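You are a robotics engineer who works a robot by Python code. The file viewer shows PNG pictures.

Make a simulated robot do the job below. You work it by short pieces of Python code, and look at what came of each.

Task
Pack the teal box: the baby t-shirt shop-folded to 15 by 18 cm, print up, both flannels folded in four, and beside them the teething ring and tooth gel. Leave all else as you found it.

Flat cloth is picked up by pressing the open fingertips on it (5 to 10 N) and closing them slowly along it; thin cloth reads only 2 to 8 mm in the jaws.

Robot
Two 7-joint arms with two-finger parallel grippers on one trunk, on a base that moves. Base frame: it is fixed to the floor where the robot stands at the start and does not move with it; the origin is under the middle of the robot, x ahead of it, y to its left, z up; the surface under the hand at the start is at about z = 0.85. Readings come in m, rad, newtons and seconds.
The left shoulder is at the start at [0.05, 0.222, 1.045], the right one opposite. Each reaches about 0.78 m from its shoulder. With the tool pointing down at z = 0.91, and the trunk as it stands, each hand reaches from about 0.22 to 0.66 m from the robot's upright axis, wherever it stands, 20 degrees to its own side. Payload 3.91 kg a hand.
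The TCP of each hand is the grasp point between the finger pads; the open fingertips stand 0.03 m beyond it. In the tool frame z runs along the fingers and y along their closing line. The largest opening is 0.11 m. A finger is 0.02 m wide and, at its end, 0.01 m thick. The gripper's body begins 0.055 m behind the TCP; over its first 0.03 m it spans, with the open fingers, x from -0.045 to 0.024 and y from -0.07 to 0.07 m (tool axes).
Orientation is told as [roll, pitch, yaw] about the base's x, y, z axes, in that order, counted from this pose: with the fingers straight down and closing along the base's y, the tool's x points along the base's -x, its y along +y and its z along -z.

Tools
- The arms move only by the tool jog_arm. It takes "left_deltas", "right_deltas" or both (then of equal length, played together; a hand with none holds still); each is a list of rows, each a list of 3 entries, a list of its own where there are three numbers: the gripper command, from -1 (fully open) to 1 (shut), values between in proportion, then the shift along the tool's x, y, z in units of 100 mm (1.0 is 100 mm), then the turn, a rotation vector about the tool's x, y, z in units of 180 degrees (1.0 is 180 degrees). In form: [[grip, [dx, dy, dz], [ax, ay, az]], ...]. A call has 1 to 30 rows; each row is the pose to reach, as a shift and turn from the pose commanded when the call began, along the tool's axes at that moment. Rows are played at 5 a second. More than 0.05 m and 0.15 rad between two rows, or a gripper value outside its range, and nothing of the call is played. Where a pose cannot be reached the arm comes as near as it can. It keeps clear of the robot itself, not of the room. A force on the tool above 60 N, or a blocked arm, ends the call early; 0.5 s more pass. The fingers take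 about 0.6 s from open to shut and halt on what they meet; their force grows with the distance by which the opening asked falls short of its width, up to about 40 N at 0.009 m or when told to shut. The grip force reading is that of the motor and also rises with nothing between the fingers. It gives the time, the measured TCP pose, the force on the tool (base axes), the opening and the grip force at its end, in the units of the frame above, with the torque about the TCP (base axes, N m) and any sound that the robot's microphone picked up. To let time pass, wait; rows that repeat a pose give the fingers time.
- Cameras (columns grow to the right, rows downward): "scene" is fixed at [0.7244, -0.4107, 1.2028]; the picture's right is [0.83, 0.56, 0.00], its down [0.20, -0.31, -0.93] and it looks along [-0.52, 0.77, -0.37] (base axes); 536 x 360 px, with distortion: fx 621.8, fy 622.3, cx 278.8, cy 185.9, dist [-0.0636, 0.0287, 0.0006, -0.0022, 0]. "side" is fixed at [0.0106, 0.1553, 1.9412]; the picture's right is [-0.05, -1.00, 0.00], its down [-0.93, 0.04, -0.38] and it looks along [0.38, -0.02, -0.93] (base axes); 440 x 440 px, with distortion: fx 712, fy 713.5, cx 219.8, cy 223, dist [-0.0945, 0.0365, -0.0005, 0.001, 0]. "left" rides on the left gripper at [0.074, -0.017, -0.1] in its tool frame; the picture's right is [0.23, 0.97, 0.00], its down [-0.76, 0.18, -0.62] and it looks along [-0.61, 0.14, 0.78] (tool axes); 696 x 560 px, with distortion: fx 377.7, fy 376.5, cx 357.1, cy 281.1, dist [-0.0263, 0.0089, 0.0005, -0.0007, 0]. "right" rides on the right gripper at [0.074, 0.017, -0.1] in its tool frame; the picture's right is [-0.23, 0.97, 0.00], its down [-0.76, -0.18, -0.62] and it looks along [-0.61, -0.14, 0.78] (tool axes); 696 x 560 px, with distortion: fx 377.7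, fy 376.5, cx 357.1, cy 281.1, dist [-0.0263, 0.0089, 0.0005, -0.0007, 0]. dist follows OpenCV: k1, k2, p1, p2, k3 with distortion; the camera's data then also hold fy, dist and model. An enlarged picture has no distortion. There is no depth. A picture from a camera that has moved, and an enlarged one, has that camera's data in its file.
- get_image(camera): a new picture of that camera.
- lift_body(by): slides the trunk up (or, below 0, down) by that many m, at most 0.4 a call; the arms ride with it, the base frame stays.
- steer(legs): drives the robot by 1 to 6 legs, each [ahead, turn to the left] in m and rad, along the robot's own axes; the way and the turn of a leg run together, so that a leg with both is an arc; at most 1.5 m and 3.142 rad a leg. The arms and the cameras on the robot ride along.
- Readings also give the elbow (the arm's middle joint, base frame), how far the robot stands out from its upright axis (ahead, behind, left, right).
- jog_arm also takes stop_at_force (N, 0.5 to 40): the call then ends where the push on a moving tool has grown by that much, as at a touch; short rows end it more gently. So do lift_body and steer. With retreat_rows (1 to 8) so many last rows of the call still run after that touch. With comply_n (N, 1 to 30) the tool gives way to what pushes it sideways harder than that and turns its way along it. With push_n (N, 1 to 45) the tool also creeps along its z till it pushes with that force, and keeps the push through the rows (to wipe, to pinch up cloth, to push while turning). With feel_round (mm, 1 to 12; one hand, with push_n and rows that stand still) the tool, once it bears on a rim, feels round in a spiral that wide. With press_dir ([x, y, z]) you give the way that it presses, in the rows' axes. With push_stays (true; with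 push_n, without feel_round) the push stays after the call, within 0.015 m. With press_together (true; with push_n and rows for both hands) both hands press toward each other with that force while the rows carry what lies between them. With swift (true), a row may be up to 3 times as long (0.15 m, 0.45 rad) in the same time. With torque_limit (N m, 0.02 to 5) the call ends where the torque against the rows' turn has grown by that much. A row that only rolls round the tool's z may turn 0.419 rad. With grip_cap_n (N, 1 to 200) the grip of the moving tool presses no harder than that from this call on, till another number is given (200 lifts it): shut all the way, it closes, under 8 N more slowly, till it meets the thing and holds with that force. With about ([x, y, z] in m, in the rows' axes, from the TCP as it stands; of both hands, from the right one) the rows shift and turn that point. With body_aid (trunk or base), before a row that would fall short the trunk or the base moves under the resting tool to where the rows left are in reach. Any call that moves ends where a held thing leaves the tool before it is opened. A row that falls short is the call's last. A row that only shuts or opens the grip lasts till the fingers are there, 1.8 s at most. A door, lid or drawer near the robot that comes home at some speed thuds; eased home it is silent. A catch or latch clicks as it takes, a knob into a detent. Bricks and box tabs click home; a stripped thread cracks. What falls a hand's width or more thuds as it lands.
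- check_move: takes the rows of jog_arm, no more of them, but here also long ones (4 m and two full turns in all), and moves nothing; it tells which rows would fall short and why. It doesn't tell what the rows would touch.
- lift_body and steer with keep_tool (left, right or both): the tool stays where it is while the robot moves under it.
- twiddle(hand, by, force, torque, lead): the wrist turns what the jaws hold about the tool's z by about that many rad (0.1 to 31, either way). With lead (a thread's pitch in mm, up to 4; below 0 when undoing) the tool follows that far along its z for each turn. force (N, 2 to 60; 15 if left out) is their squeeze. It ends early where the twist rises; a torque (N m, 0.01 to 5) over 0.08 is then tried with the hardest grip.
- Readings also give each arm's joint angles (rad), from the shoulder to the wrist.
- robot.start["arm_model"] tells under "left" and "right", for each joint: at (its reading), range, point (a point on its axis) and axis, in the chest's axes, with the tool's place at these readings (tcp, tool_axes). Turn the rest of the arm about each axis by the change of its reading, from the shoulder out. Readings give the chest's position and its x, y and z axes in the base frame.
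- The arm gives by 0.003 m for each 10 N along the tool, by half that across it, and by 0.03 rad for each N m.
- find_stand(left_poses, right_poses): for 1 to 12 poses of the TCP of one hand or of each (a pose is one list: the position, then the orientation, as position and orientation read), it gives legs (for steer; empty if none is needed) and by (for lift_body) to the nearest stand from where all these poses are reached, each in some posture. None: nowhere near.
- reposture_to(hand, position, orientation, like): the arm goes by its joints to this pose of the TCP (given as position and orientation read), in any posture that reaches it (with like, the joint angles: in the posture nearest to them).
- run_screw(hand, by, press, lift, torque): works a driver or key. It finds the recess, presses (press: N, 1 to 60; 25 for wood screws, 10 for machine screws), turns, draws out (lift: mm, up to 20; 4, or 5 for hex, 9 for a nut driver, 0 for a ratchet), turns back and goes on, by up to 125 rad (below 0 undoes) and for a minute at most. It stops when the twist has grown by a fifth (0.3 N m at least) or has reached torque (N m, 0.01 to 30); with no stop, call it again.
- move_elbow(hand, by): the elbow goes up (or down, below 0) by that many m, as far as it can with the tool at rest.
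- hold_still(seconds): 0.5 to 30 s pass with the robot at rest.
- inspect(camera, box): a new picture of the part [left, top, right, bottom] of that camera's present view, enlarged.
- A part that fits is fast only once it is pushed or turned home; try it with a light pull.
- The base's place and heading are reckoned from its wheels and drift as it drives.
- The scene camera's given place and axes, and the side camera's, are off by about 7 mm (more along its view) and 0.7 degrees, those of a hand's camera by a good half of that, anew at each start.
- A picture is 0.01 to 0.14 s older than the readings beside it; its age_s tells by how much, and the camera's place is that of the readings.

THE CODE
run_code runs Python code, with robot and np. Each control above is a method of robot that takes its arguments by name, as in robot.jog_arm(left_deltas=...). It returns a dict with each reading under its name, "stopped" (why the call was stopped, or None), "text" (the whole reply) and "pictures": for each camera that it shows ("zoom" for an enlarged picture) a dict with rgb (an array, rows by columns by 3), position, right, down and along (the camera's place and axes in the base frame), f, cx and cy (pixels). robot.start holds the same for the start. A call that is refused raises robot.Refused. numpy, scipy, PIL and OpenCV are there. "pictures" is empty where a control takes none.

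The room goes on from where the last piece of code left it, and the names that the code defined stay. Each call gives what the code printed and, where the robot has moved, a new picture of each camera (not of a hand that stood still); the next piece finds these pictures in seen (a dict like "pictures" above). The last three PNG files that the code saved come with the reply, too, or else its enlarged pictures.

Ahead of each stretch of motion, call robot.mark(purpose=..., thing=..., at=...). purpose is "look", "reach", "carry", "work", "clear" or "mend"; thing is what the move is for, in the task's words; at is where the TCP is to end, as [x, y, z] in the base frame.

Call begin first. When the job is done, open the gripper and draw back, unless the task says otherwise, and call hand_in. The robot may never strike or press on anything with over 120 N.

Request:
begin()

```text
The code runs in /workdir/runs/start0.
time_s: 0.0
left_position: [0.4277, 0.3336, 1.0456]
left_orientation: [0.0, 0.0, 0.0]
left_contact_force: [0.0, 0.0, 0.0]
left_torque: [0.0, 0.0, 0.0]
left_grip_width: 0.11
left_gripper_force: 0.1
left_joint angles: [-0.457, 2.313, 0.599, 1.595, 2.224, -1.564, 0.412]
left_elbow: [0.157, 0.434, 1.226]
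right_position: [0.4691, -0.0601, 1.0865]
right_orientation: [0.0, -0.002, 0.0]
right_contact_force: [0.0, 0.0, 0.0]
right_torque: [0.0, 0.0, 0.0]
right_grip_width: 0.11
right_gripper_force: 0.1
right_joint angles: [2.265, 0.234, -1.895, 1.204, -0.899, 1.695, -2.243]
right_elbow: [0.28, -0.273, 1.228]
trunk travel left (down, up): [-0.287, 0.196]
robot x, y, heading: [0.0009, 0.0022, 0.002]
stands out: [0.52, 0.29, 0.51, 0.34]
chest position: [0.0, 0.0, 1.0448]
chest axes: [[1.0, 0.0, 0.0], [0.0, 1.0, 0.0], [0.0, 0.0, 1.0]]
at 0 s; pictures: scene, right, left, side
```

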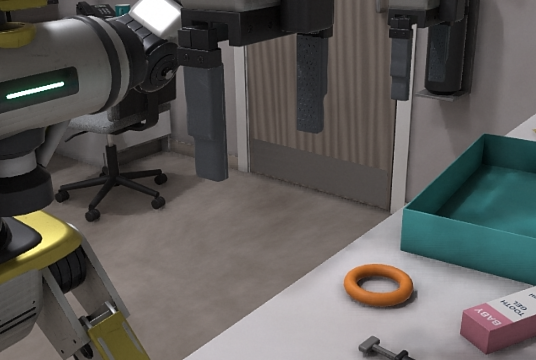

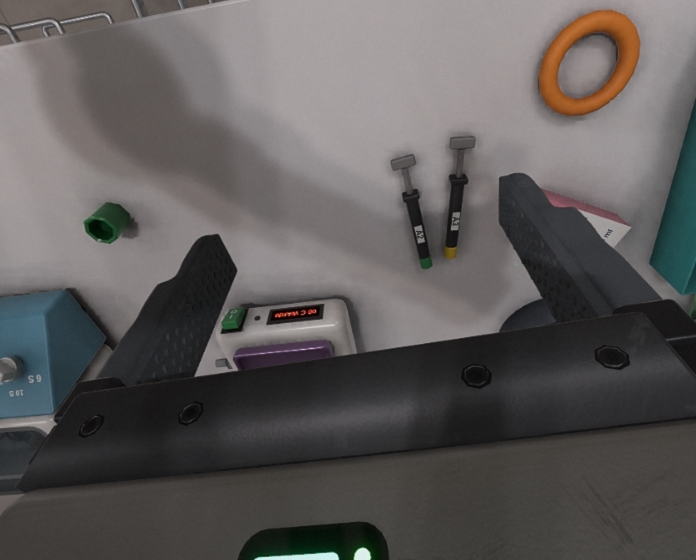

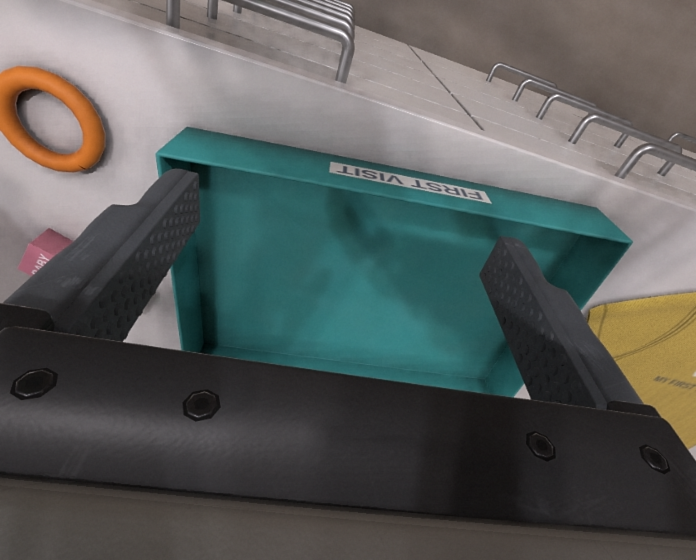

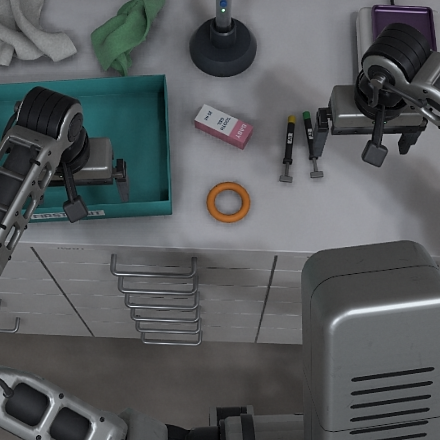

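```python
import cv2, json
from PIL import Image
print(robot.start.keys())
for k,v in robot.start.items():
    if k not in('pictures',): print(k, v)
for k,p in robot.start['pictures'].items():
    print(k,{a:(b if a!='rgb' else b.shape) for a,b in p.items()})
r=robot.inspect(camera='side',box=[0,0,220,220])
r=robot.inspect(camera='left',box=[456,220,696,460])
```

```text
dict_keys(['stopped', 'text', 'time_s', 'left_position', 'left_orientation', 'left_contact_force', 'left_torque', 'left_grip_width', 'left_gripper_force', 'left_joint angles', 'left_elbow', 'right_position', 'right_orientation', 'right_contact_force', 'right_torque', 'right_grip_width', 'right_gripper_force', 'right_joint angles', 'right_elbow', 'trunk travel left (down, up)', 'robot x, y, heading', 'stands out', 'chest position', 'chest axes', 'pictures', 'arm_model'])
stopped None
text time_s: 0.0
left_position: [0.4277, 0.3336, 1.0456]
left_orientation: [0.0, 0.0, 0.0]
left_contact_force: [0.0, 0.0, 0.0]
left_torque: [0.0, 0.0, 0.0]
left_grip_width: 0.11
left_gripper_force: 0.1
left_joint angles: [-0.457, 2.313, 0.599, 1.595, 2.224, -1.564, 0.412]
left_elbow: [0.157, 0.434, 1.226]
right_position: [0.4691, -0.0601, 1.0865]
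right_orientation: [0.0, -0.002, 0.0]
right_contact_force: [0.0, 0.0, 0.0]
right_torque: [0.0, 0.0, 0.0]
right_grip_width: 0.11
right_gripper_force: 0.1
right_joint angles: [2.265, 0.234, -1.895, 1.204, -0.899, 1.695, -2.243]
right_elbow: [0.28, -0.273, 1.228]
trunk travel left (down, up): [-0.287, 0.196]
robot x, y, heading: [0.0009, 0.0022, 0.002]
stands out: [0.52, 0.29, 0.51, 0.34]
chest position: [0.0, 0.0, 1.0448]
chest axes: [[1.0, 0.0, 0.0], [0.0, 1.0, 0.0], [0.0, 0.0, 1.0]]
time_s 0.0
left_position [0.4277, 0.3336, 1.0456]
left_orientation [0.0, 0.0, 0.0]
left_contact_force [0.0, 0.0, 0.0]
left_torque [0.0, 0.0, 0.0]
left_grip_width 0.11
left_gripper_force 0.1
left_joint angles [-0.457, 2.313, 0.599, 1.595, 2.224, -1.564, 0.412]
left_elbow [0.157, 0.434, 1.226]
right_position [0.4691, -0.0601, 1.0865]
right_orientation [0.0, -0.002, 0.0]
right_contact_force [0.0, 0.0, 0.0]
right_torque [0.0, 0.0, 0.0]
right_grip_width 0.11
right_gripper_force 0.1
right_joint angles [2.265, 0.234, -1.895, 1.204, -0.899, 1.695, -2.243]
right_elbow [0.28, -0.273, 1.228]
trunk travel left (down, up) [-0.287, 0.196]
robot x, y, heading [0.0009, 0.0022, 0.002]
stands out [0.52, 0.29, 0.51, 0.34]
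chest position [0.0, 0.0, 1.0448]
chest axes [[1.0, 0.0, 0.0], [0.0, 1.0, 0.0], [0.0, 0.0, 1.0]]
arm_model {'left': {'at': [-0.45675, 2.31291, 0.59812, 1.59575, 2.22285, -1.56382, 0.4112], 'range': [[-1.15192, 2.96706], [-0.40143, 2.56563], [-2.56563, 2.56563], [0.03491, 2.51327], [-2.86234, 2.86234], [-2.00713, 2.00713], [-3.00197, 3.00197]], 'point': [[0.05, 0.1578, 0.0], [0.05, 0.2222, 0.0], [0.0766, 0.288, 0.0542], [0.1572, 0.434, 0.1807], [0.2481, 0.4117, 0.1922], [0.4277, 0.3336, 0.1907], [0.4277, 0.3336, 0.1357]], 'axis': [[0.0, -1.0, 0.0], [0.8975, 0.0, -0.4411], [-0.2981, -0.737, -0.6066], [0.2368, 0.5585, -0.795], [-0.917, 0.3989, 0.0072], [-0.3989, -0.917, 0.0003], [0.0004, 0.0001, 1.0]], 'slides': [False, False, False, False, False, False, False], 'tcp': [0.4277, 0.3336, 0.0007], 'tool_axes': [[-1.0, -0.0009, 0.0004], [-0.0009, 1.0, -0.0001], [-0.0004, -0.0001, -1.0]]}, 'right': {'at': [2.26526, 0.23475, -1.89595, 1.2041, -0.8985, 1.69541, -2.24205], 'range': [[-1.15192, 2.96706], [-0.40143, 2.56563], [-2.56563, 2.56563], [0.03491, 2.51327], [-2.86234, 2.86234], [-2.00713, 2.00713], [-3.00197, 3.00197]], 'point': [[0.05, -0.1578, 0.0], [0.05, -0.2222, 0.0], [0.1167, -0.243, 0.0556], [0.2799, -0.273, 0.1831], [0.348, -0.2124, 0.2071], [0.4688, -0.0602, 0.2317], [0.4689, -0.0602, 0.1767]], 'axis': [[0.0, -1.0, 0.0], [0.6399, 0.0, -0.7684], [0.7474, -0.2326, 0.6224], [-0.5493, 0.3108, 0.7757], [0.6169, 0.7769, 0.1256], [-0.7831, 0.622, -0.0008], [0.0014, 0.0006, -1.0]], 'slides': [False, False, False, False, False, False, False], 'tcp': [0.4691, -0.0601, 0.0417], 'tool_axes': [[-1.0, 0.0001, -0.0014], [0.0, 1.0, 0.0006], [0.0014, 0.0006, -1.0]]}}
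scene {'position': array([ 0.7244, -0.4107,  1.2028]), 'right': array([0.8315, 0.5555, 0.    ]), 'down': array([ 0.205 , -0.3068, -0.9294]), 'along': array([-0.5163,  0.7728, -0.369 ]), 'f': 621.8, 'cx': 278.8, 'cy': 185.9, 'fy': 622.3, 'dist': array([-0.0636,  0.0287,  0.0006, -0.0022,  0.    ]), 'model': 'radial', 'age_s': 0.022, 'rgb': (360, 536, 3)}
right {'position': array([ 0.3958, -0.0427,  1.1875]), 'right': array([0.2287, 0.9735, 0.0013]), 'down': array([ 0.7604, -0.1795,  0.6242]), 'along': array([ 0.6079, -0.1418, -0.7813]), 'f': 377.7, 'cx': 357.1, 'cy': 281.1, 'fy': 376.5, 'dist': array([-0.0263,  0.0089,  0.0005, -0.0007,  0.    ]), 'model': 'radial', 'age_s': 0.052, 'rgb': (560, 696, 3)}
left {'position': array([0.3545, 0.3169, 1.146 ]), 'right': array([-2.266e-01,  9.740e-01,  2.000e-04]), 'down': array([0.7619, 0.1771, 0.6231]), 'along': array([ 0.6068,  0.1413, -0.7822]), 'f': 377.7, 'cx': 357.1, 'cy': 281.1, 'fy': 376.5, 'dist': array([-0.0263,  0.0089,  0.0005, -0.0007,  0.    ]), 'model': 'radial', 'age_s': 0.036, 'rgb': (560, 696, 3)}
side {'position': array([0.0106, 0.1553, 1.9412]), 'right': array([-0.0459, -0.9989,  0.    ]), 'down': array([-0.9253,  0.0425, -0.3768]), 'along': array([ 0.3764, -0.0173, -0.9263]), 'f': 712.0, 'cx': 219.8, 'cy': 223.0, 'fy': 713.5, 'dist': array([-0.0945,  0.0365, -0.0005,  0.001 ,  0.    ]), 'model': 'radial', 'age_s': 0.054, 'rgb': (440, 440, 3)}
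at 0 s; pictures: 002_zoom.png, 003_zoom.png
```

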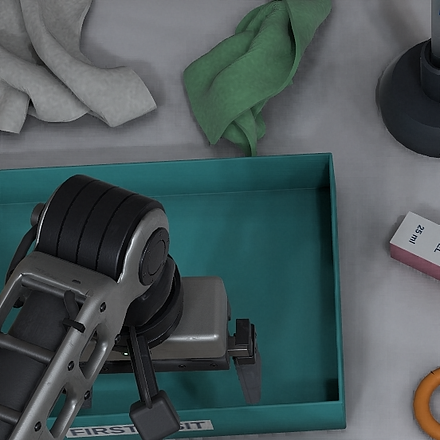

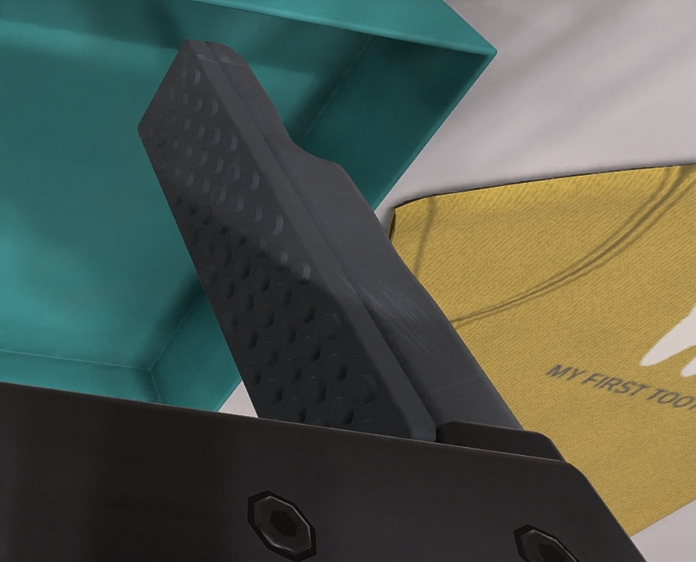

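```python
import numpy as np, cv2, time
from PIL import Image
from scipy.spatial.transform import Rotation as Rot
np.set_printoptions(precision=4,suppress=True,linewidth=150)
def Kof(p):
    K=np.array([[p['f'],0,p['cx']],[0,p.get('fy',p['f']),p['cy']],[0,0,1.]])
    d=np.array(p['dist'],float) if p.get('dist') is not None else np.zeros(5)
    return K,d
def Rof(p): return np.array([p['right'],p['down'],p['along']],float)
def ray(p,uv):
    K,d=Kof(p)
    uv=np.array(uv,float).reshape(-1,1,2)
    n=cv2.undistortPoints(uv,K,d).reshape(-1,2)
    v=np.c_[n,np.ones(len(n))]@Rof(p)
    return v/np.linalg.norm(v,axis=1,keepdims=True)
def onz(p,uv,z=0.85):
    v=ray(p,uv); o=np.array(p['position'],float)
    t=(z-o[2])/v[:,2]
    r=o+v*t[:,None]
    return r[0] if np.ndim(uv)==1 else r
def proj(p,X):
    X=np.array(X,float); one=X.ndim==1; X=X.reshape(-1,3)
    K,d=Kof(p)
    c=(X-np.array(p['position']))@Rof(p).T
    x=c[:,0]/c[:,2]; y=c[:,1]/c[:,2]; r2=x*x+y*y
    k=1+d[0]*r2+d[1]*r2*r2+d[4]*r2**3
    xd=x*k+2*d[2]*x*y+d[3]*(r2+2*x*x); yd=y*k+d[2]*(r2+2*y*y)+2*d[3]*x*y
    uv=np.c_[K[0,0]*xd+K[0,2],K[1,1]*yd+K[1,2]]
    uv[(c[:,2]<=0)|(r2>2.5)]=-1e4
    return uv[0] if one else uv
def tri(obs):
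    A=np.zeros((3,3));b=np.zeros(3);L=[]
    for p,uv in obs:
        v=ray(p,uv)[0];o=np.array(p['position']);M=np.eye(3)-np.outer(v,v);A+=M;b+=M@o;L.append((M,o))
    X=np.linalg.solve(A,b)
    return X,[round(float(np.linalg.norm(M@(X-o))),4) for M,o in L]
def ortho(p,x0,x1,y0,y1,z=0.85,s=1500,grid=0.05,name=None):
    # top view: up = +x, left = +y
    xs=np.arange(x1,x0,-1/s); ys=np.arange(y1,y0,-1/s)
    YY,XX=np.meshgrid(ys,xs)
    uv=proj(p,np.c_[XX.ravel(),YY.ravel(),np.full(XX.size,z)]).astype(np.float32)
    im=cv2.remap(np.ascontiguousarray(p['rgb']),uv[:,0].reshape(XX.shape),uv[:,1].reshape(XX.shape),cv2.INTER_CUBIC)
    if grid:
        ov=im.copy()
        for gx in np.arange(np.ceil(x0/grid)*grid,x1+1e-9,grid):
            r=int(round((x1-gx)*s)); cv2.line(ov,(0,r),(im.shape[1],r),(255,0,0),1)
        for gy in np.arange(np.ceil(y0/grid)*grid,y1+1e-9,grid):
            c=int(round((y1-gy)*s)); cv2.line(ov,(c,0),(c,im.shape[0]),(255,0,0),1)
        im=cv2.addWeighted(ov,0.3,im,0.7,0)
        for gx in np.arange(np.ceil(x0/grid)*grid,x1+1e-9,grid):
            r=int(round((x1-gx)*s)); cv2.putText(im,'%.2f'%gx,(2,r-2),0,0.4,(255,255,0),1)
        for gy in np.arange(np.ceil(y0/grid)*grid,y1+1e-9,grid):
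            c=int(round((y1-gy)*s)); cv2.putText(im,'%.2f'%gy,(c+2,12),0,0.4,(255,255,0),1)
    if name: Image.fromarray(im).save(name)
    return im
S0=robot.start['pictures']
ortho(S0['side'],0.25,0.9,-0.25,0.55,s=1200,name='a.png')
ortho(S0['left'],0.25,0.9,0.0,0.9,s=1200,name='b.png')
ortho(S0['right'],0.25,0.9,-0.5,0.4,s=1200,name='c.png')
```

```text
at 0 s; pictures: a.png, b.png, c.png
```

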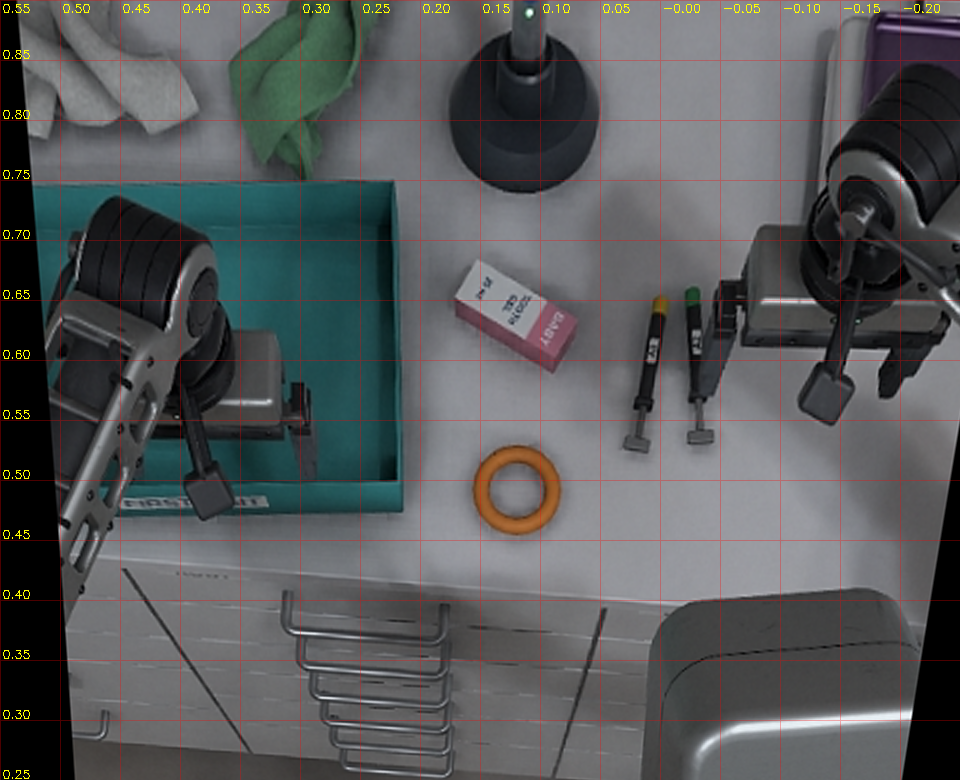

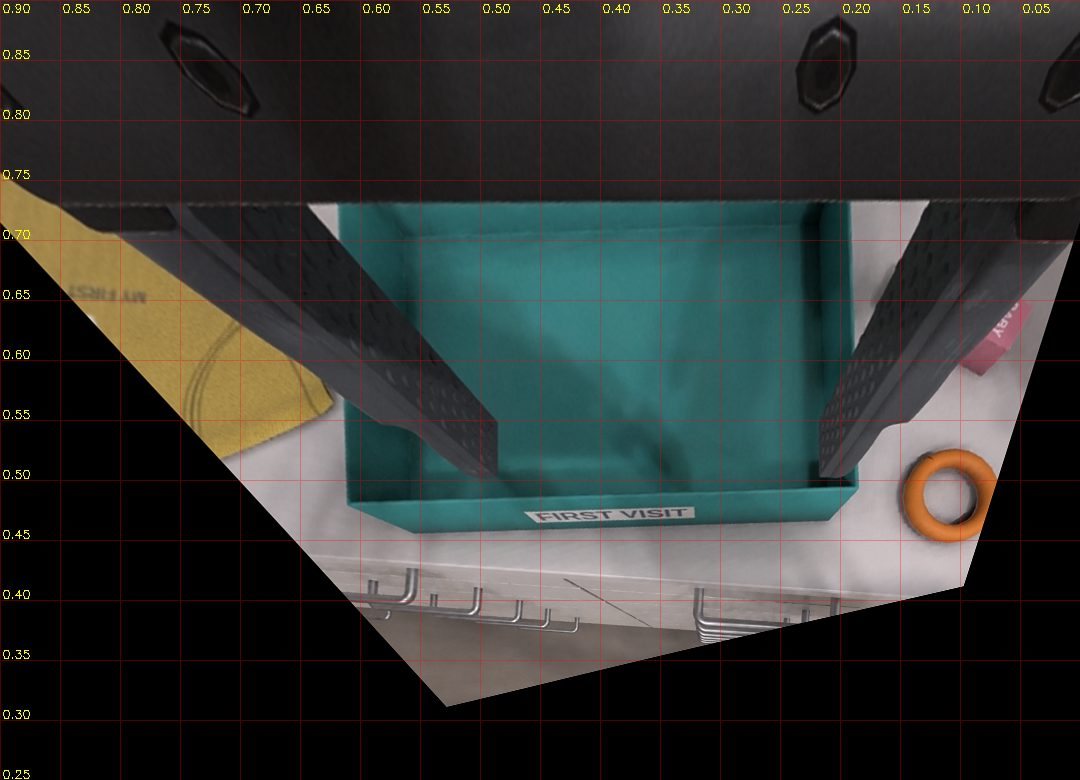

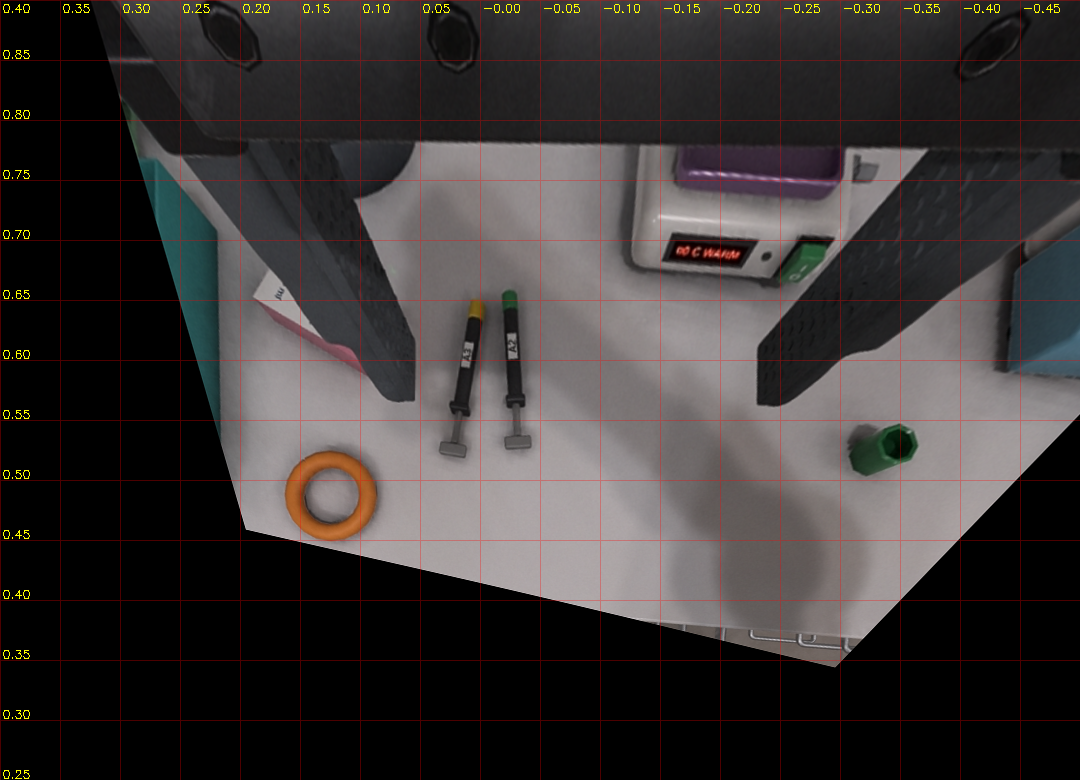

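```python
from scipy.spatial.transform import Slerp
R0=np.diag([-1.,1,-1])
def Rt(rpy): return Rot.from_euler('xyz',rpy).as_matrix()@R0
def rpy_of(R): return Rot.from_matrix(R@R0.T).as_euler('xyz')
class St: pass
ST=St(); ST.last=robot.start
ST.cmd={h:[np.array(robot.start[h+'_position']),Rt(robot.start[h+'_orientation']),-1.0] for h in('left','right')}
def sync(r=None,hands=('left','right')):
    r=r or ST.last
    for h in hands:
        ST.cmd[h][0]=np.array(r[h+'_position']); ST.cmd[h][1]=Rt(r[h+'_orientation'])
def g_of(w): return float(np.clip(1-2*w/0.11,-1,1))
def rows_of(h,poses):
    p0,Rc,_=ST.cmd[h]
    return [[float(np.clip(g,-1,1)),[float(a) for a in Rc.T@(np.array(p)-p0)/0.1],[float(a) for a in Rot.from_matrix(Rc.T@R).as_rotvec()/np.pi]] for p,R,g in poses]
def show(r,hands=('left','right')):
    print('t',r['time_s'],'stopped:',r['stopped'],'| base',r.get('robot x, y, heading'),'chest',r.get('chest position'))
    for h in hands:
        print(' ',h,r[h+'_position'],r[h+'_orientation'],'F',r[h+'_contact_force'],'w',r[h+'_grip_width'],'gf',r[h+'_gripper_force'],'q',r[h+'_joint angles'],'elb',r[h+'_elbow'])
    known=('time_s','left_','right_','trunk travel','robot x','stands out','chest ')
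    for l in r['text'].split('\n'):
        if not l.startswith(known): print('  >',l)
def path(h,wps,step=0.04,rstep=0.13,n=None,ease=True,smooth=True):
    # wps: list of (pos,R,grip); returns dense poses from the commanded pose
    P=[ST.cmd[h][0]]+[np.array(w[0],float) for w in wps]
    Rs=[ST.cmd[h][1]]+[w[1] for w in wps]; G=[ST.cmd[h][2]]+[w[2] for w in wps]
    c=[0]
    for i in range(1,len(P)):
        c.append(c[-1]+max(np.linalg.norm(P[i]-P[i-1])/step,Rot.from_matrix(Rs[i-1].T@Rs[i]).magnitude()/rstep,1e-3))
    c=np.array(c); N=n or max(1,int(np.ceil(c[-1]*(1.12 if ease else 1))))
    u=np.arange(1,N+1)/N
    if ease and N>=4: u=u-0.55*np.sin(2*np.pi*u)/(2*np.pi)*0.35
    s=np.clip(u*c[-1],0,c[-1]); s[-1]=c[-1]
    sl=Slerp(c,Rot.from_matrix(Rs))
    if smooth and len(P)>2:
        from scipy.interpolate import PchipInterpolator
        PP=PchipInterpolator(c,np.array(P))(s)
    else: PP=np.c_[tuple(np.interp(s,c,np.array(P)[:,k]) for k in range(3))]
    return [(PP[i],sl(s[i]).as_matrix(),float(np.interp(s[i],c,G))) for i in range(N)]
def okrows(h,poses,lim=0.0495,rl=0.148):
    p,R=ST.cmd[h][:2]
    for q,Q,_ in poses:
        if np.linalg.norm(q-p)>lim or Rot.from_matrix(R.T@Q).magnitude()>rl: return False
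        p,R=q,Q
    return True
def plan(left=None,right=None,n=None,**kw):
    W={h:w for h,w in(('left',left),('right',right)) if w}
    N=n or max(len(path(h,w,**kw)) for h,w in W.items())
    while True:
        out={h:path(h,w,n=N,**kw) for h,w in W.items()}
        if all(okrows(h,o) for h,o in out.items()): return out
        N+=1
def check(pl,full=False):
    n=len(next(iter(pl.values())))
    idx=list(range(n)) if n<=30 else [int(round(i)) for i in np.linspace(0,n-1,30)]
    r=robot.check_move(**{h+'_deltas':rows_of(h,[o[i] for i in idx]) for h,o in pl.items()})
    print('check(%d rows):'%n,r['text'][:900]); return r
def play(pl,quiet=False,**kw):
    n=len(next(iter(pl.values())))
    k=int(np.ceil(n/30)); m=int(np.ceil(n/k))
    for i in range(0,n,m):
        r=robot.jog_arm(**{h+'_deltas':rows_of(h,o[i:i+m]) for h,o in pl.items()},**kw)
        ST.last=r
        for h,o in pl.items():
            e=o[i:i+m][-1]; ST.cmd[h]=[np.array(e[0],float),e[1],e[2]]
            err=np.linalg.norm(np.array(r[h+'_position'])-e[0])
            if r['stopped'] or err>0.004 or 'push_n' in kw:
                sync(r,(h,))
                if not quiet: print('  sync',h,'err %.4f'%err)
        if r['stopped']: break
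    if not quiet: show(r,tuple(pl.keys()))
    return r
def go(left=None,right=None,n=None,step=0.04,rstep=0.13,ease=True,smooth=True,**kw):
    return play(plan(left,right,n=n,step=step,rstep=rstep,ease=ease,smooth=smooth),**kw)
for tgt in ([0.36,0.56,1.22],[0.36,0.58,1.2],[0.33,0.56,1.25]):
    pl=plan(left=[(tgt,Rt([0,-0.15,0.35]),-1)]); check(pl)
```

```text
check(9 rows): every row is in reach
check(9 rows): every row is in reach
check(9 rows): every row is in reach
at 0 s; pictures: scene, side
```

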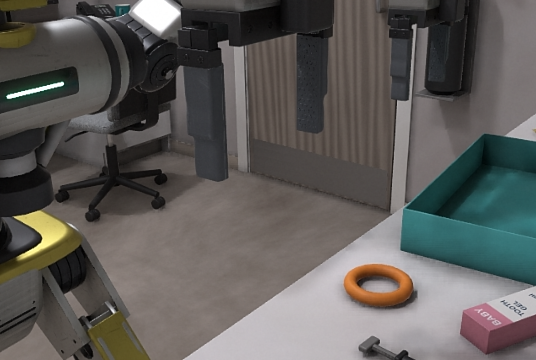

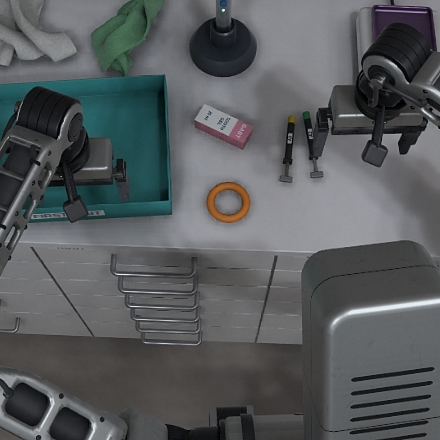

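```python
tgt=[0.36,0.57,1.24]
pl=plan(left=[(tgt,Rt([0,-0.12,0.3]),-1)]); check(pl)
robot.mark(purpose='look',thing='baby t-shirt and flannels',at=tgt)
r=play(pl)
P1=robot.get_image(camera='left')['pictures']['left']
ortho(P1,0.3,1.2,0.1,1.4,s=900,name='a.png');
```

```text
check(9 rows): left hand would fall short: row 9 (row 9: joint 2, 6 at its end (1 is at the shoulder); short by 0.006 m and 0.017 rad; the last pose is in reach with the trunk moved by 0.1 m; with body_aid the robot looks for a place from which the rows are in reach)
  sync left err 0.0057
t 2.5 stopped: None | base [0.0009, 0.0022, 0.002] chest [0.0, 0.0, 1.0446]
  left [0.3605, 0.5649, 1.2374] [0.005, -0.126, 0.295] F [-0.3, -0.9, -2.3] w 0.11 gf 0.1 q [-0.442, 2.559, -0.223, 0.351, 2.721, -2.012, -0.431] elb [0.173, 0.39, 1.259]
  > left hand out of reach, approached as far as the arm can: row 9 (row 9: joint 2, 6 at its end (1 is at the shoulder); short by 0.006 m and 0.017 rad)
  > left joints allow a turn about the tool's z of: [2.618, -3.316]
at 3 s; pictures: scene, left, side, a.png
```

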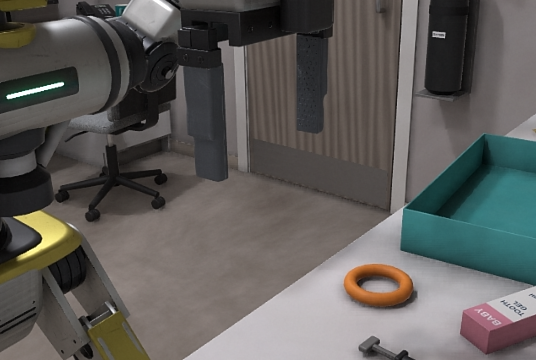

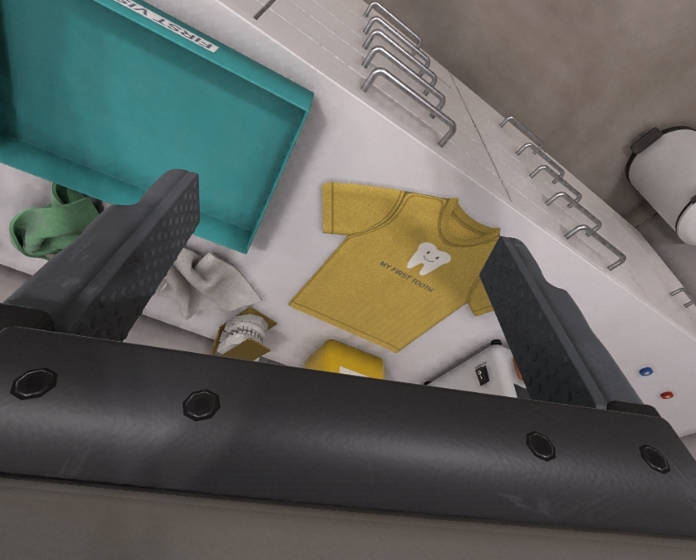

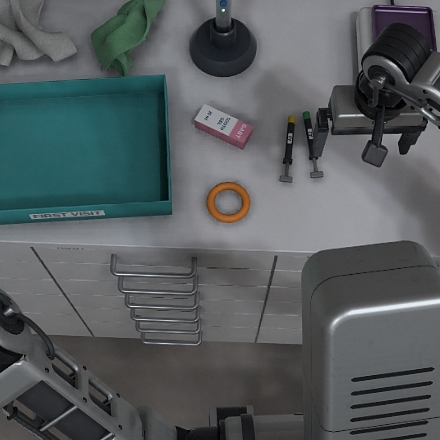

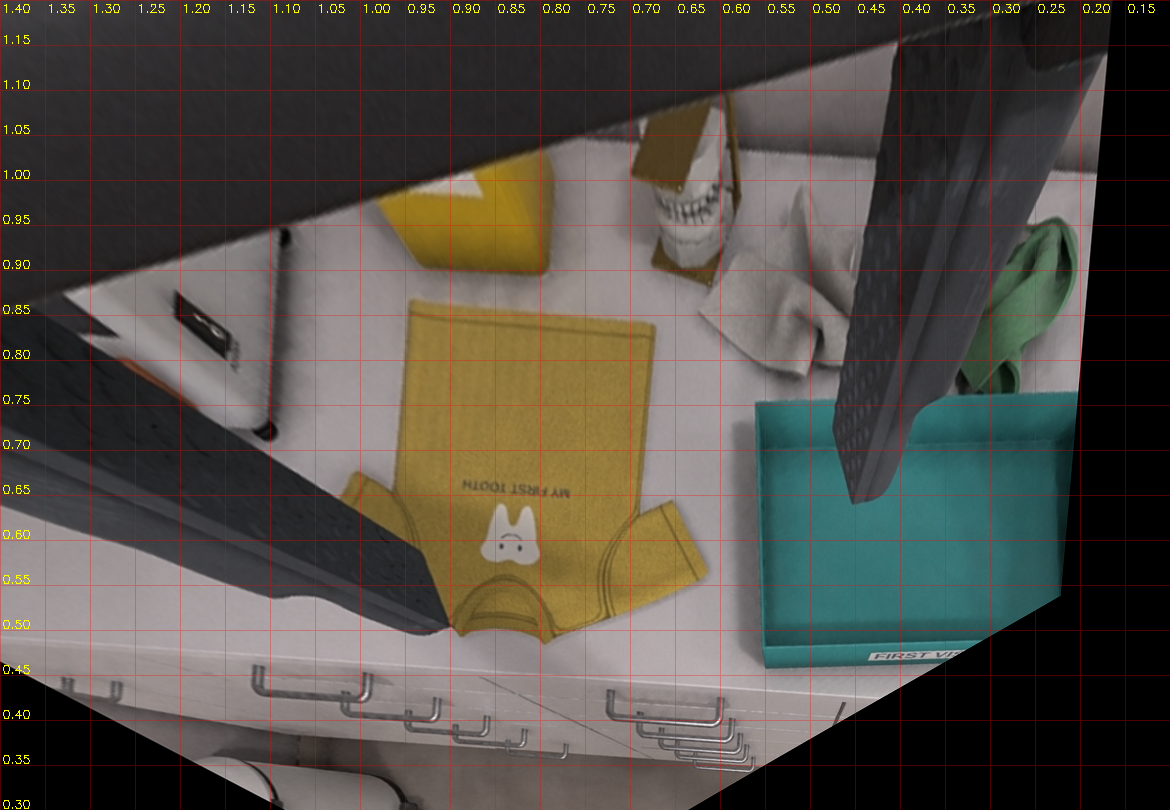

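```python
Z1=robot.inspect(camera='left',box=[270,160,520,360])['pictures']['zoom']
Z2=robot.inspect(camera='left',box=[0,160,290,380])['pictures']['zoom']
print({a:(b if a!='rgb' else b.shape) for a,b in Z1.items()})
ortho(Z1,0.44,0.92,0.55,1.12,s=1800,name='a.png');
Image.fromarray(Z2['rgb']).save('b.png')
Z3=robot.inspect(camera='left',box=[440,60,696,440])['pictures']['zoom']
Image.fromarray(Z3['rgb']).save('c.png')
```

```text
{'position': array([0.2843, 0.5237, 1.3277]), 'right': array([-0.4975,  0.8671, -0.0236]), 'down': array([0.5986, 0.3629, 0.7141]), 'along': array([ 0.6279,  0.3411, -0.6996]), 'f': 1044.5, 'cx': 241.6, 'cy': 340.2, 'age_s': 0.025, 'rgb': (562, 696, 3)}
at 3 s; pictures: a.png, b.png, c.png
```

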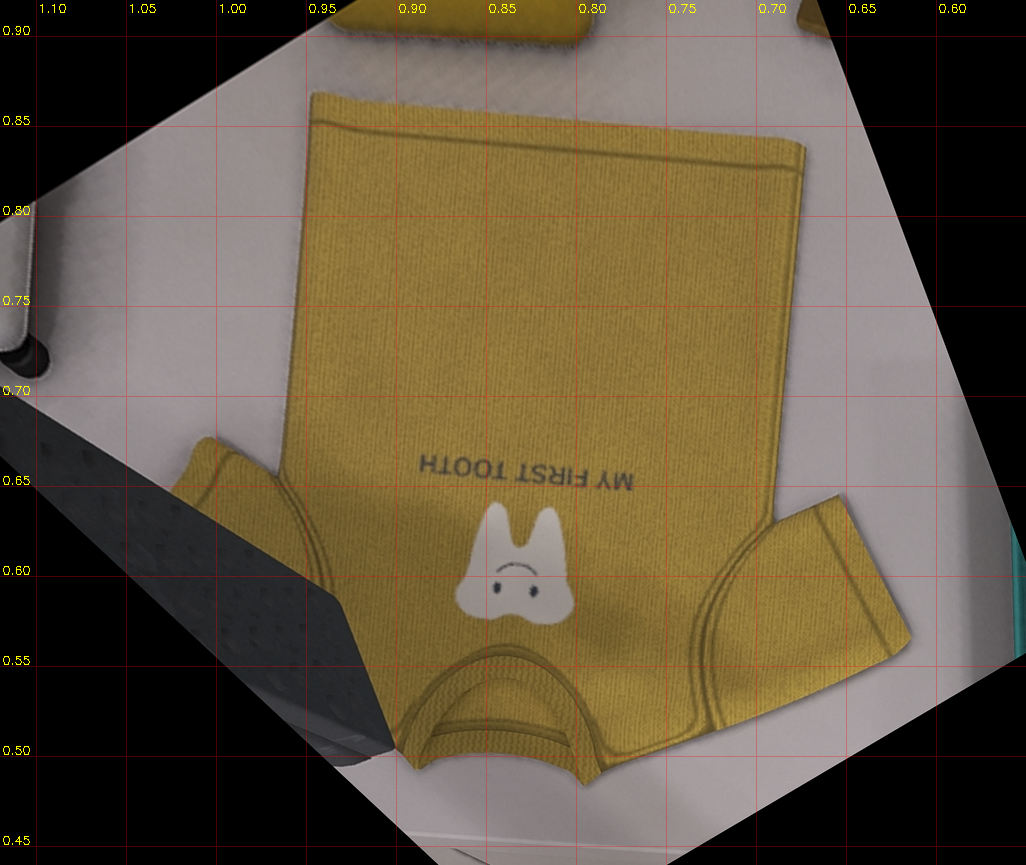

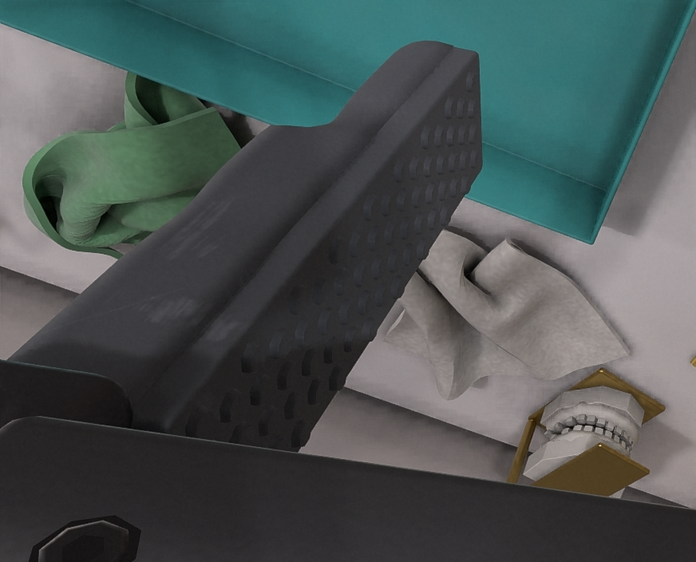

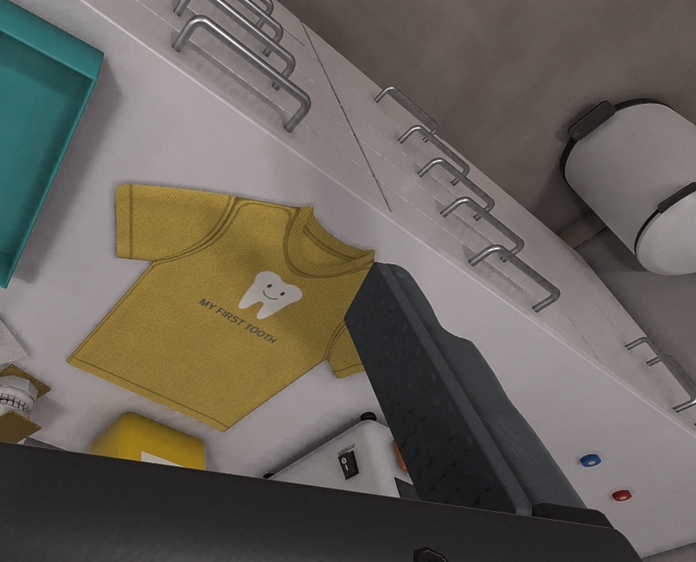

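```python
print('bin floor pts',onz(Z3,[(565,170),(570,130),(600,100),(650,100)],0.0))
for z in (0.25,0.3,0.35): print('bin top',z,onz(Z3,[(640,250),(660,210),(690,275)],z))
print('edge',onz(Z3,[(100,20),(400,235),(690,440)],0.85))
print('edge side',onz(S0['side'],[(0,240),(150,246),(300,252)],0.85))
# box corners by two views
L0=S0['left']
print('box top near-left',tri([(L0,(632,242)),(P1,(313,92))]))
print('box top near-right',tri([(L0,(157,154)),(S0['side'],(171.5,201))]))
print('sleeve corner',tri([(L0,(588,308)),(P1,(322,183))]))
print('ring centre',tri([(L0,(49,119)),(S0['right'],(589,62)),(S0['side'],(228,202)),(S0['scene'],(378.5,284))]))
for poses in ([[0.83,0.95,0.88,0,-0.5,0]],[[0.95,0.95,0.88,0,0,0]],[[0.83,0.95,0.88,0,0,0]],[[0.75,0.95,0.88,0,0,0]]):
    pr=[[p[0],p[1]-0.27]+p[2:] for p in poses]
    try:
        r=robot.find_stand(left_poses=poses,right_poses=pr); print(poses,r['text'])
    except Exception as e: print(e)
```

```text
bin floor pts [[0.4165 1.7744 0.    ]
 [0.3435 1.6816 0.    ]
 [0.2624 1.6716 0.    ]
 [0.203  1.7728 0.    ]]
bin top 0.25 [[0.4303 1.8904 0.25  ]
 [0.3449 1.8136 0.25  ]
 [0.4112 2.0741 0.25  ]]
bin top 0.3 [[0.4235 1.827  0.3   ]
 [0.3421 1.7538 0.3   ]
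 [0.4053 2.0022 0.3   ]]
bin top 0.35 [[0.4168 1.7636 0.35  ]
 [0.3393 1.6939 0.35  ]
 [0.3994 1.9302 0.35  ]]
edge [[0.437  0.5371 0.85  ]
 [0.4647 0.8977 0.85  ]
 [0.512  1.5601 0.85  ]]
edge side [[0.4404 0.4996 0.85  ]
 [0.4188 0.2508 0.85  ]
 [0.3971 0.0067 0.85  ]]
box top near-left (array([0.4436, 0.5452, 0.9136]), [0.0087, 0.0087])
box top near-right (array([0.4697, 0.2108, 0.9065]), [0.0023, 0.0023])
sleeve corner (array([0.5585, 0.6116, 0.8586]), [0.0005, 0.0005])
ring centre (array([0.4849, 0.1204, 0.862 ]), [0.0072, 0.0039, 0.0011, 0.0102])
[[0.83, 0.95, 0.88, 0, -0.5, 0]] legs: None
by: None
[[0.95, 0.95, 0.88, 0, 0, 0]] legs: None
by: None
[[0.83, 0.95, 0.88, 0, 0, 0]] legs: None
by: None
[[0.75, 0.95, 0.88, 0, 0, 0]] legs: None
by: None
at 3 s; pictures: scene, side
```

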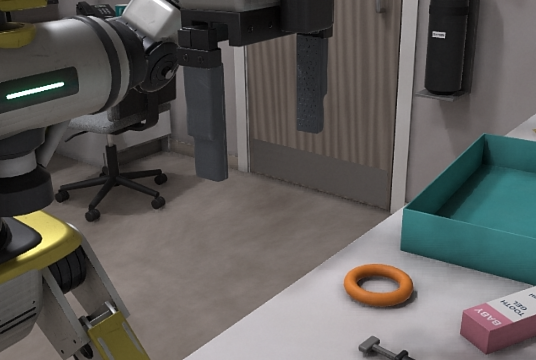

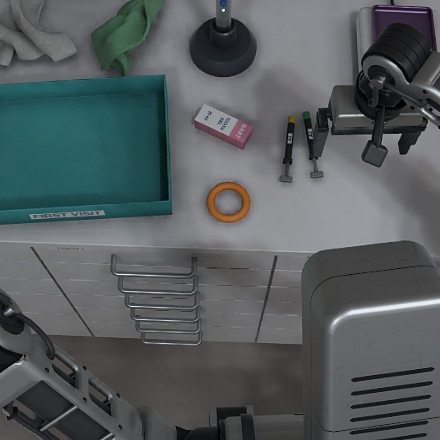

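```python
def fs(**kw):
    r=robot.find_stand(**kw); legs=r.get('legs')
    if legs is None: return None
    x,y,th=ST.last['robot x, y, heading']
    for a,t in legs:
        if abs(t)<1e-6: x+=a*np.cos(th);y+=a*np.sin(th)
        else: x+=a/t*(np.sin(th+t)-np.sin(th)); y+=-a/t*(np.cos(th+t)-np.cos(th))
        th+=t
    return legs,r.get('by'),np.round([x,y,th],3)
for x in (0.6,0.66,0.7,0.75,0.8,0.85,0.9):
    print(x,'one',fs(left_poses=[[x,0.22,0.88,0,0,0]]))
for x in (0.6,0.65,0.7,0.75,0.8):
    print(x,'two',fs(left_poses=[[x,0.14,0.88,0,0,0]],right_poses=[[x,-0.14,0.88,0,0,0]]))
for x in (0.6,0.7,0.75,0.8):
    print(x,'far',fs(left_poses=[[x,0.95,0.88,0,-0.6,0]],right_poses=[[x,0.68,0.88,0,-0.6,0]]))
```

```text
0.6 one ([[0.0, -0.524]], 0.0, array([ 0.001,  0.002, -0.522]))
0.66 one ([[0.0, 0.785], [0.1061, 0.0], [0.0, -1.309]], 0.0, array([ 0.076,  0.077, -0.522]))
0.7 one ([[0.0, 0.785], [0.1061, 0.0], [0.0, -1.309]], 0.0, array([ 0.076,  0.077, -0.522]))
0.75 one ([[0.0, 0.785], [0.1061, 0.0], [0.0, -1.833]], 0.0, array([ 0.076,  0.077, -1.046]))
0.8 one ([[0.0, 0.785], [0.1061, 0.0], [0.0, -1.833]], 0.0, array([ 0.076,  0.077, -1.046]))
0.85 one None
0.9 one None
0.6 two ([[0.0, 0.785], [0.1061, 0.0], [0.0, -0.785]], 0.0, array([0.076, 0.077, 0.002]))
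0.65 two ([[0.0, 0.785], [0.1061, 0.0], [0.0, -0.785]], 0.0, array([0.076, 0.077, 0.002]))
0.7 two None
0.75 two None
0.8 two None
0.6 far ([[0.0, 1.447], [0.6047, 0.0], [0.0, -1.447]], 0.0, array([0.074, 0.602, 0.002]))
0.7 far ([[0.0, 1.48], [0.8284, 0.0], [0.0, -1.48]], 0.0, array([0.074, 0.827, 0.002]))
0.75 far ([[0.0, 1.48], [0.8284, 0.0], [0.0, -1.48]], 0.0, array([0.074, 0.827, 0.002]))
0.8 far None
at 3 s; pictures: scene, side
```

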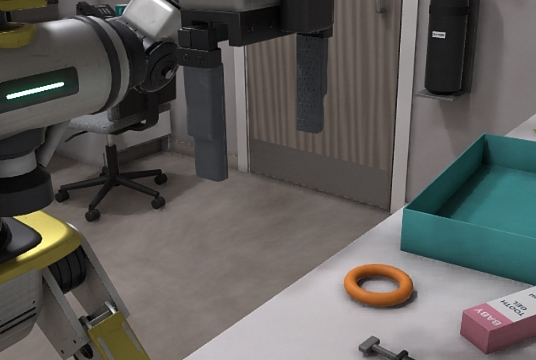

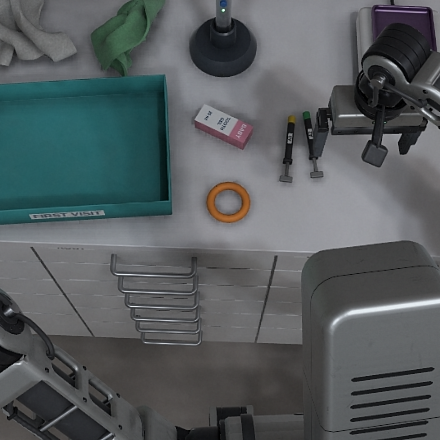

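```python
from scipy.optimize import least_squares
AM=robot.start['arm_model']
def fk(h,q):
    m=AM[h]; T=np.eye(4); pts=[]
    for i in range(7):
        a=np.array(m['axis'][i]); a=a/np.linalg.norm(a); p=np.array(m['point'][i])
        pts.append(T[:3,:3]@p+T[:3,3])
        R=Rot.from_rotvec(a*(q[i]-m['at'][i])).as_matrix(); E=np.eye(4); E[:3,:3]=R; E[:3,3]=p-R@p
        T=T@E
    U,_,V=np.linalg.svd(np.array(m['tool_axes']).T)
    return T[:3,:3]@np.array(m['tcp'])+T[:3,3], T[:3,:3]@(U@V), np.array(pts)
LO=np.array(AM['left']['range'])[:,0]; HI=np.array(AM['left']['range'])[:,1]
def ik(h,p,R,q0,w=0.003):
    # p,R in the chest frame
    def f(q):
        a,b,_=fk(h,q); return np.r_[a-p,0.2*Rot.from_matrix(R.T@b).as_rotvec(),w*(q-q0)]
    s=least_squares(f,np.clip(q0,LO+0.021,HI-0.021),bounds=(LO+0.02,HI-0.02),max_nfev=60)
    return s.x,np.linalg.norm(s.fun[:6])
def Rz(a): return Rot.from_euler('z',a).as_matrix()
def Ry(a): return Rot.from_euler('y',a).as_matrix()
def Rx(a): return Rot.from_euler('x',a).as_matrix()
D=np.pi/180
def Rtool(yaw,tilt=0,tdir=0):
    # degrees: roll the vertical tool by yaw, then lean it so that it points towards heading tdir
    ax=Rz(tdir*D)@np.array([0,-1.,0])
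    return Rot.from_rotvec(ax*tilt*D).as_matrix()@Rz(yaw*D)@R0
print(fk('left',ST.last['left_joint angles'])[0]+[0,0,1.0446],ST.last['left_position'])
qn=np.array([2.0,0.4,-1.8,1.3,-1.0,1.5,0.7])
for zc in (1.045,1.15):
  for p,t in (([0.42,0.17,1.12],30),([0.39,0.125,0.875],45),([0.39,0.125,0.875],0),([0.34,0.125,1.25],45),([0.30,0.125,1.22],45),([0.66,0.125,0.88],20),([0.66,0.125,0.88],30),([0.72,0.125,0.88],45),([0.35,0.02,0.88],0)):
    q,e=ik('left',np.array(p)-[0,0,zc],Rtool(180,t),qn)
    print(zc,p,t,'err %.4f'%e,q.round(2),'elbow',(fk('left',q)[2][3]+[0,0,zc]).round(2))
```

```text
[0.361  0.5647 1.2372] [0.3605, 0.5649, 1.2374]
1.045 [0.42, 0.17, 1.12] 30 err 0.0001 [ 2.41  0.79 -1.73  1.92 -1.34  1.56  1.11] elbow [0.2  0.42 1.21]
1.045 [0.39, 0.125, 0.875] 45 err 0.0002 [ 1.69  0.73 -1.85  2.47 -2.45  1.55  1.83] elbow [0.28 0.41 1.07]
1.045 [0.39, 0.125, 0.875] 0 err 0.0001 [ 1.99  0.63 -2.    1.98 -1.32  1.29  1.25] elbow [0.28 0.38 1.14]
1.045 [0.34, 0.125, 1.25] 45 err 0.0001 [ 2.71  0.65 -1.57  1.84 -1.24  1.7   1.22] elbow [0.15 0.39 1.27]
1.045 [0.3, 0.125, 1.22] 45 err 0.0001 [ 2.74  0.7  -1.52  2.02 -1.17  1.71  1.36] elbow [0.14 0.4  1.27]
1.045 [0.66, 0.125, 0.88] 20 err 0.0001 [ 1.77  0.18 -2.02  0.81 -1.34  1.12  0.61] elbow [0.34 0.26 1.09]
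1.045 [0.66, 0.125, 0.88] 30 err 0.0001 [ 1.81  0.28 -2.06  1.07 -1.56  0.95  0.85] elbow [0.33 0.29 1.1 ]
1.045 [0.72, 0.125, 0.88] 45 err 0.0001 [ 1.73  0.2  -2.1   0.89 -1.76  0.71  0.95] elbow [0.34 0.27 1.08]
1.045 [0.35, 0.02, 0.88] 0 err 0.0001 [ 2.02  0.29 -1.94  1.95 -1.23  1.21  1.51] elbow [0.31 0.29 1.16]
1.15 [0.42, 0.17, 1.12] 30 err 0.0001 [ 2.22  0.87 -1.79  2.16 -1.57  1.42  1.28] elbow [0.22 0.44 1.27]
1.15 [0.39, 0.125, 0.875] 45 err 0.0002 [ 1.39  0.69 -2.    2.33 -2.84  1.49  1.89] elbow [0.29 0.4  1.1 ]
1.15 [0.39, 0.125, 0.875] 0 err 0.0001 [ 1.75  0.59 -2.08  1.94 -1.58  1.14  1.32] elbow [0.3  0.37 1.19]
1.15 [0.34, 0.125, 1.25] 45 err 0.0001 [ 2.56  0.75 -1.57  2.21 -1.37  1.59  1.47] elbow [0.18 0.41 1.34]
1.15 [0.3, 0.125, 1.22] 45 err 0.0001 [ 2.58  0.76 -1.53  2.38 -1.31  1.59  1.62] elbow [0.17 0.41 1.34]
1.15 [0.66, 0.125, 0.88] 20 err 0.0001 [ 1.58  0.14 -2.07  0.73 -1.39  0.95  0.62] elbow [0.35 0.25 1.14]
1.15 [0.66, 0.125, 0.88] 30 err 0.0001 [ 1.62  0.23 -2.12  0.99 -1.67  0.79  0.93] elbow [0.34 0.27 1.15]
1.15 [0.72, 0.125, 0.88] 45 err 0.0002 [ 1.52  0.13 -2.16  0.73 -1.87  0.56  1.04] elbow [0.35 0.24 1.12]
1.15 [0.35, 0.02, 0.88] 0 err 0.0001 [ 1.74  0.26 -2.02  1.91 -1.54  1.13  1.61] elbow [0.34 0.28 1.19]
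at 3 s; pictures: none, as the robot has not moved
```

```python
PICS=[]
def snap(cam,box=None):
    r=robot.get_image(camera=cam) if box is None else robot.inspect(camera=cam,box=box)
    p=dict(r['pictures'][cam if box is None else 'zoom']); p['cam']=cam
    if cam in('left','right'): p['hp']=np.array(ST.last[cam+'_position']); p['hR']=Rt(ST.last[cam+'_orientation'])
    p['base']=list(ST.last['robot x, y, heading']); PICS.append(p); return p
def base():
    x,y,th=ST.last['robot x, y, heading']; return np.array([x,y,0.]),th
def Bp(p): o,th=base(); return o+Rz(th)@np.array(p,float)
def BR(R): return Rz(base()[1])@R
Rr=Rtool(180,30)
ql,_=ik('left',np.array([0.42,0.17,1.14-1.045]),Rr,qn); print(ql.round(2))
pL=Bp([0.42,0.17,1.14]); pR=Bp([0.42,-0.17,1.14])
robot.mark(purpose='reach',thing='baby t-shirt',at=pL.tolist())
r=robot.reposture_to(hand='left',position=pL.tolist(),orientation=rpy_of(BR(Rr)).tolist(),like=ql.tolist()); ST.last=r; sync(r,('left',)); show(r)
pl=plan(right=[((ST.cmd['right'][0]+pR)/2,BR(Rtool(-90,15)),-0.5),(pR,BR(Rr),g_of(0.04))],rstep=0.14); check(pl)
```

```text
[ 2.44  0.77 -1.72  1.86 -1.3   1.59  1.08]
Traceback (most recent call last):
  File "code9", line 16, in <module>
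    r=robot.reposture_to(hand='left',position=pL.tolist(),orientation=rpy_of(BR(Rr)).tolist(),like=ql.tolist()); ST.last=r; sync(r,('left',)); show(r)
Refused: it found no way there; nothing moved
at 3 s; pictures: scene, side
```

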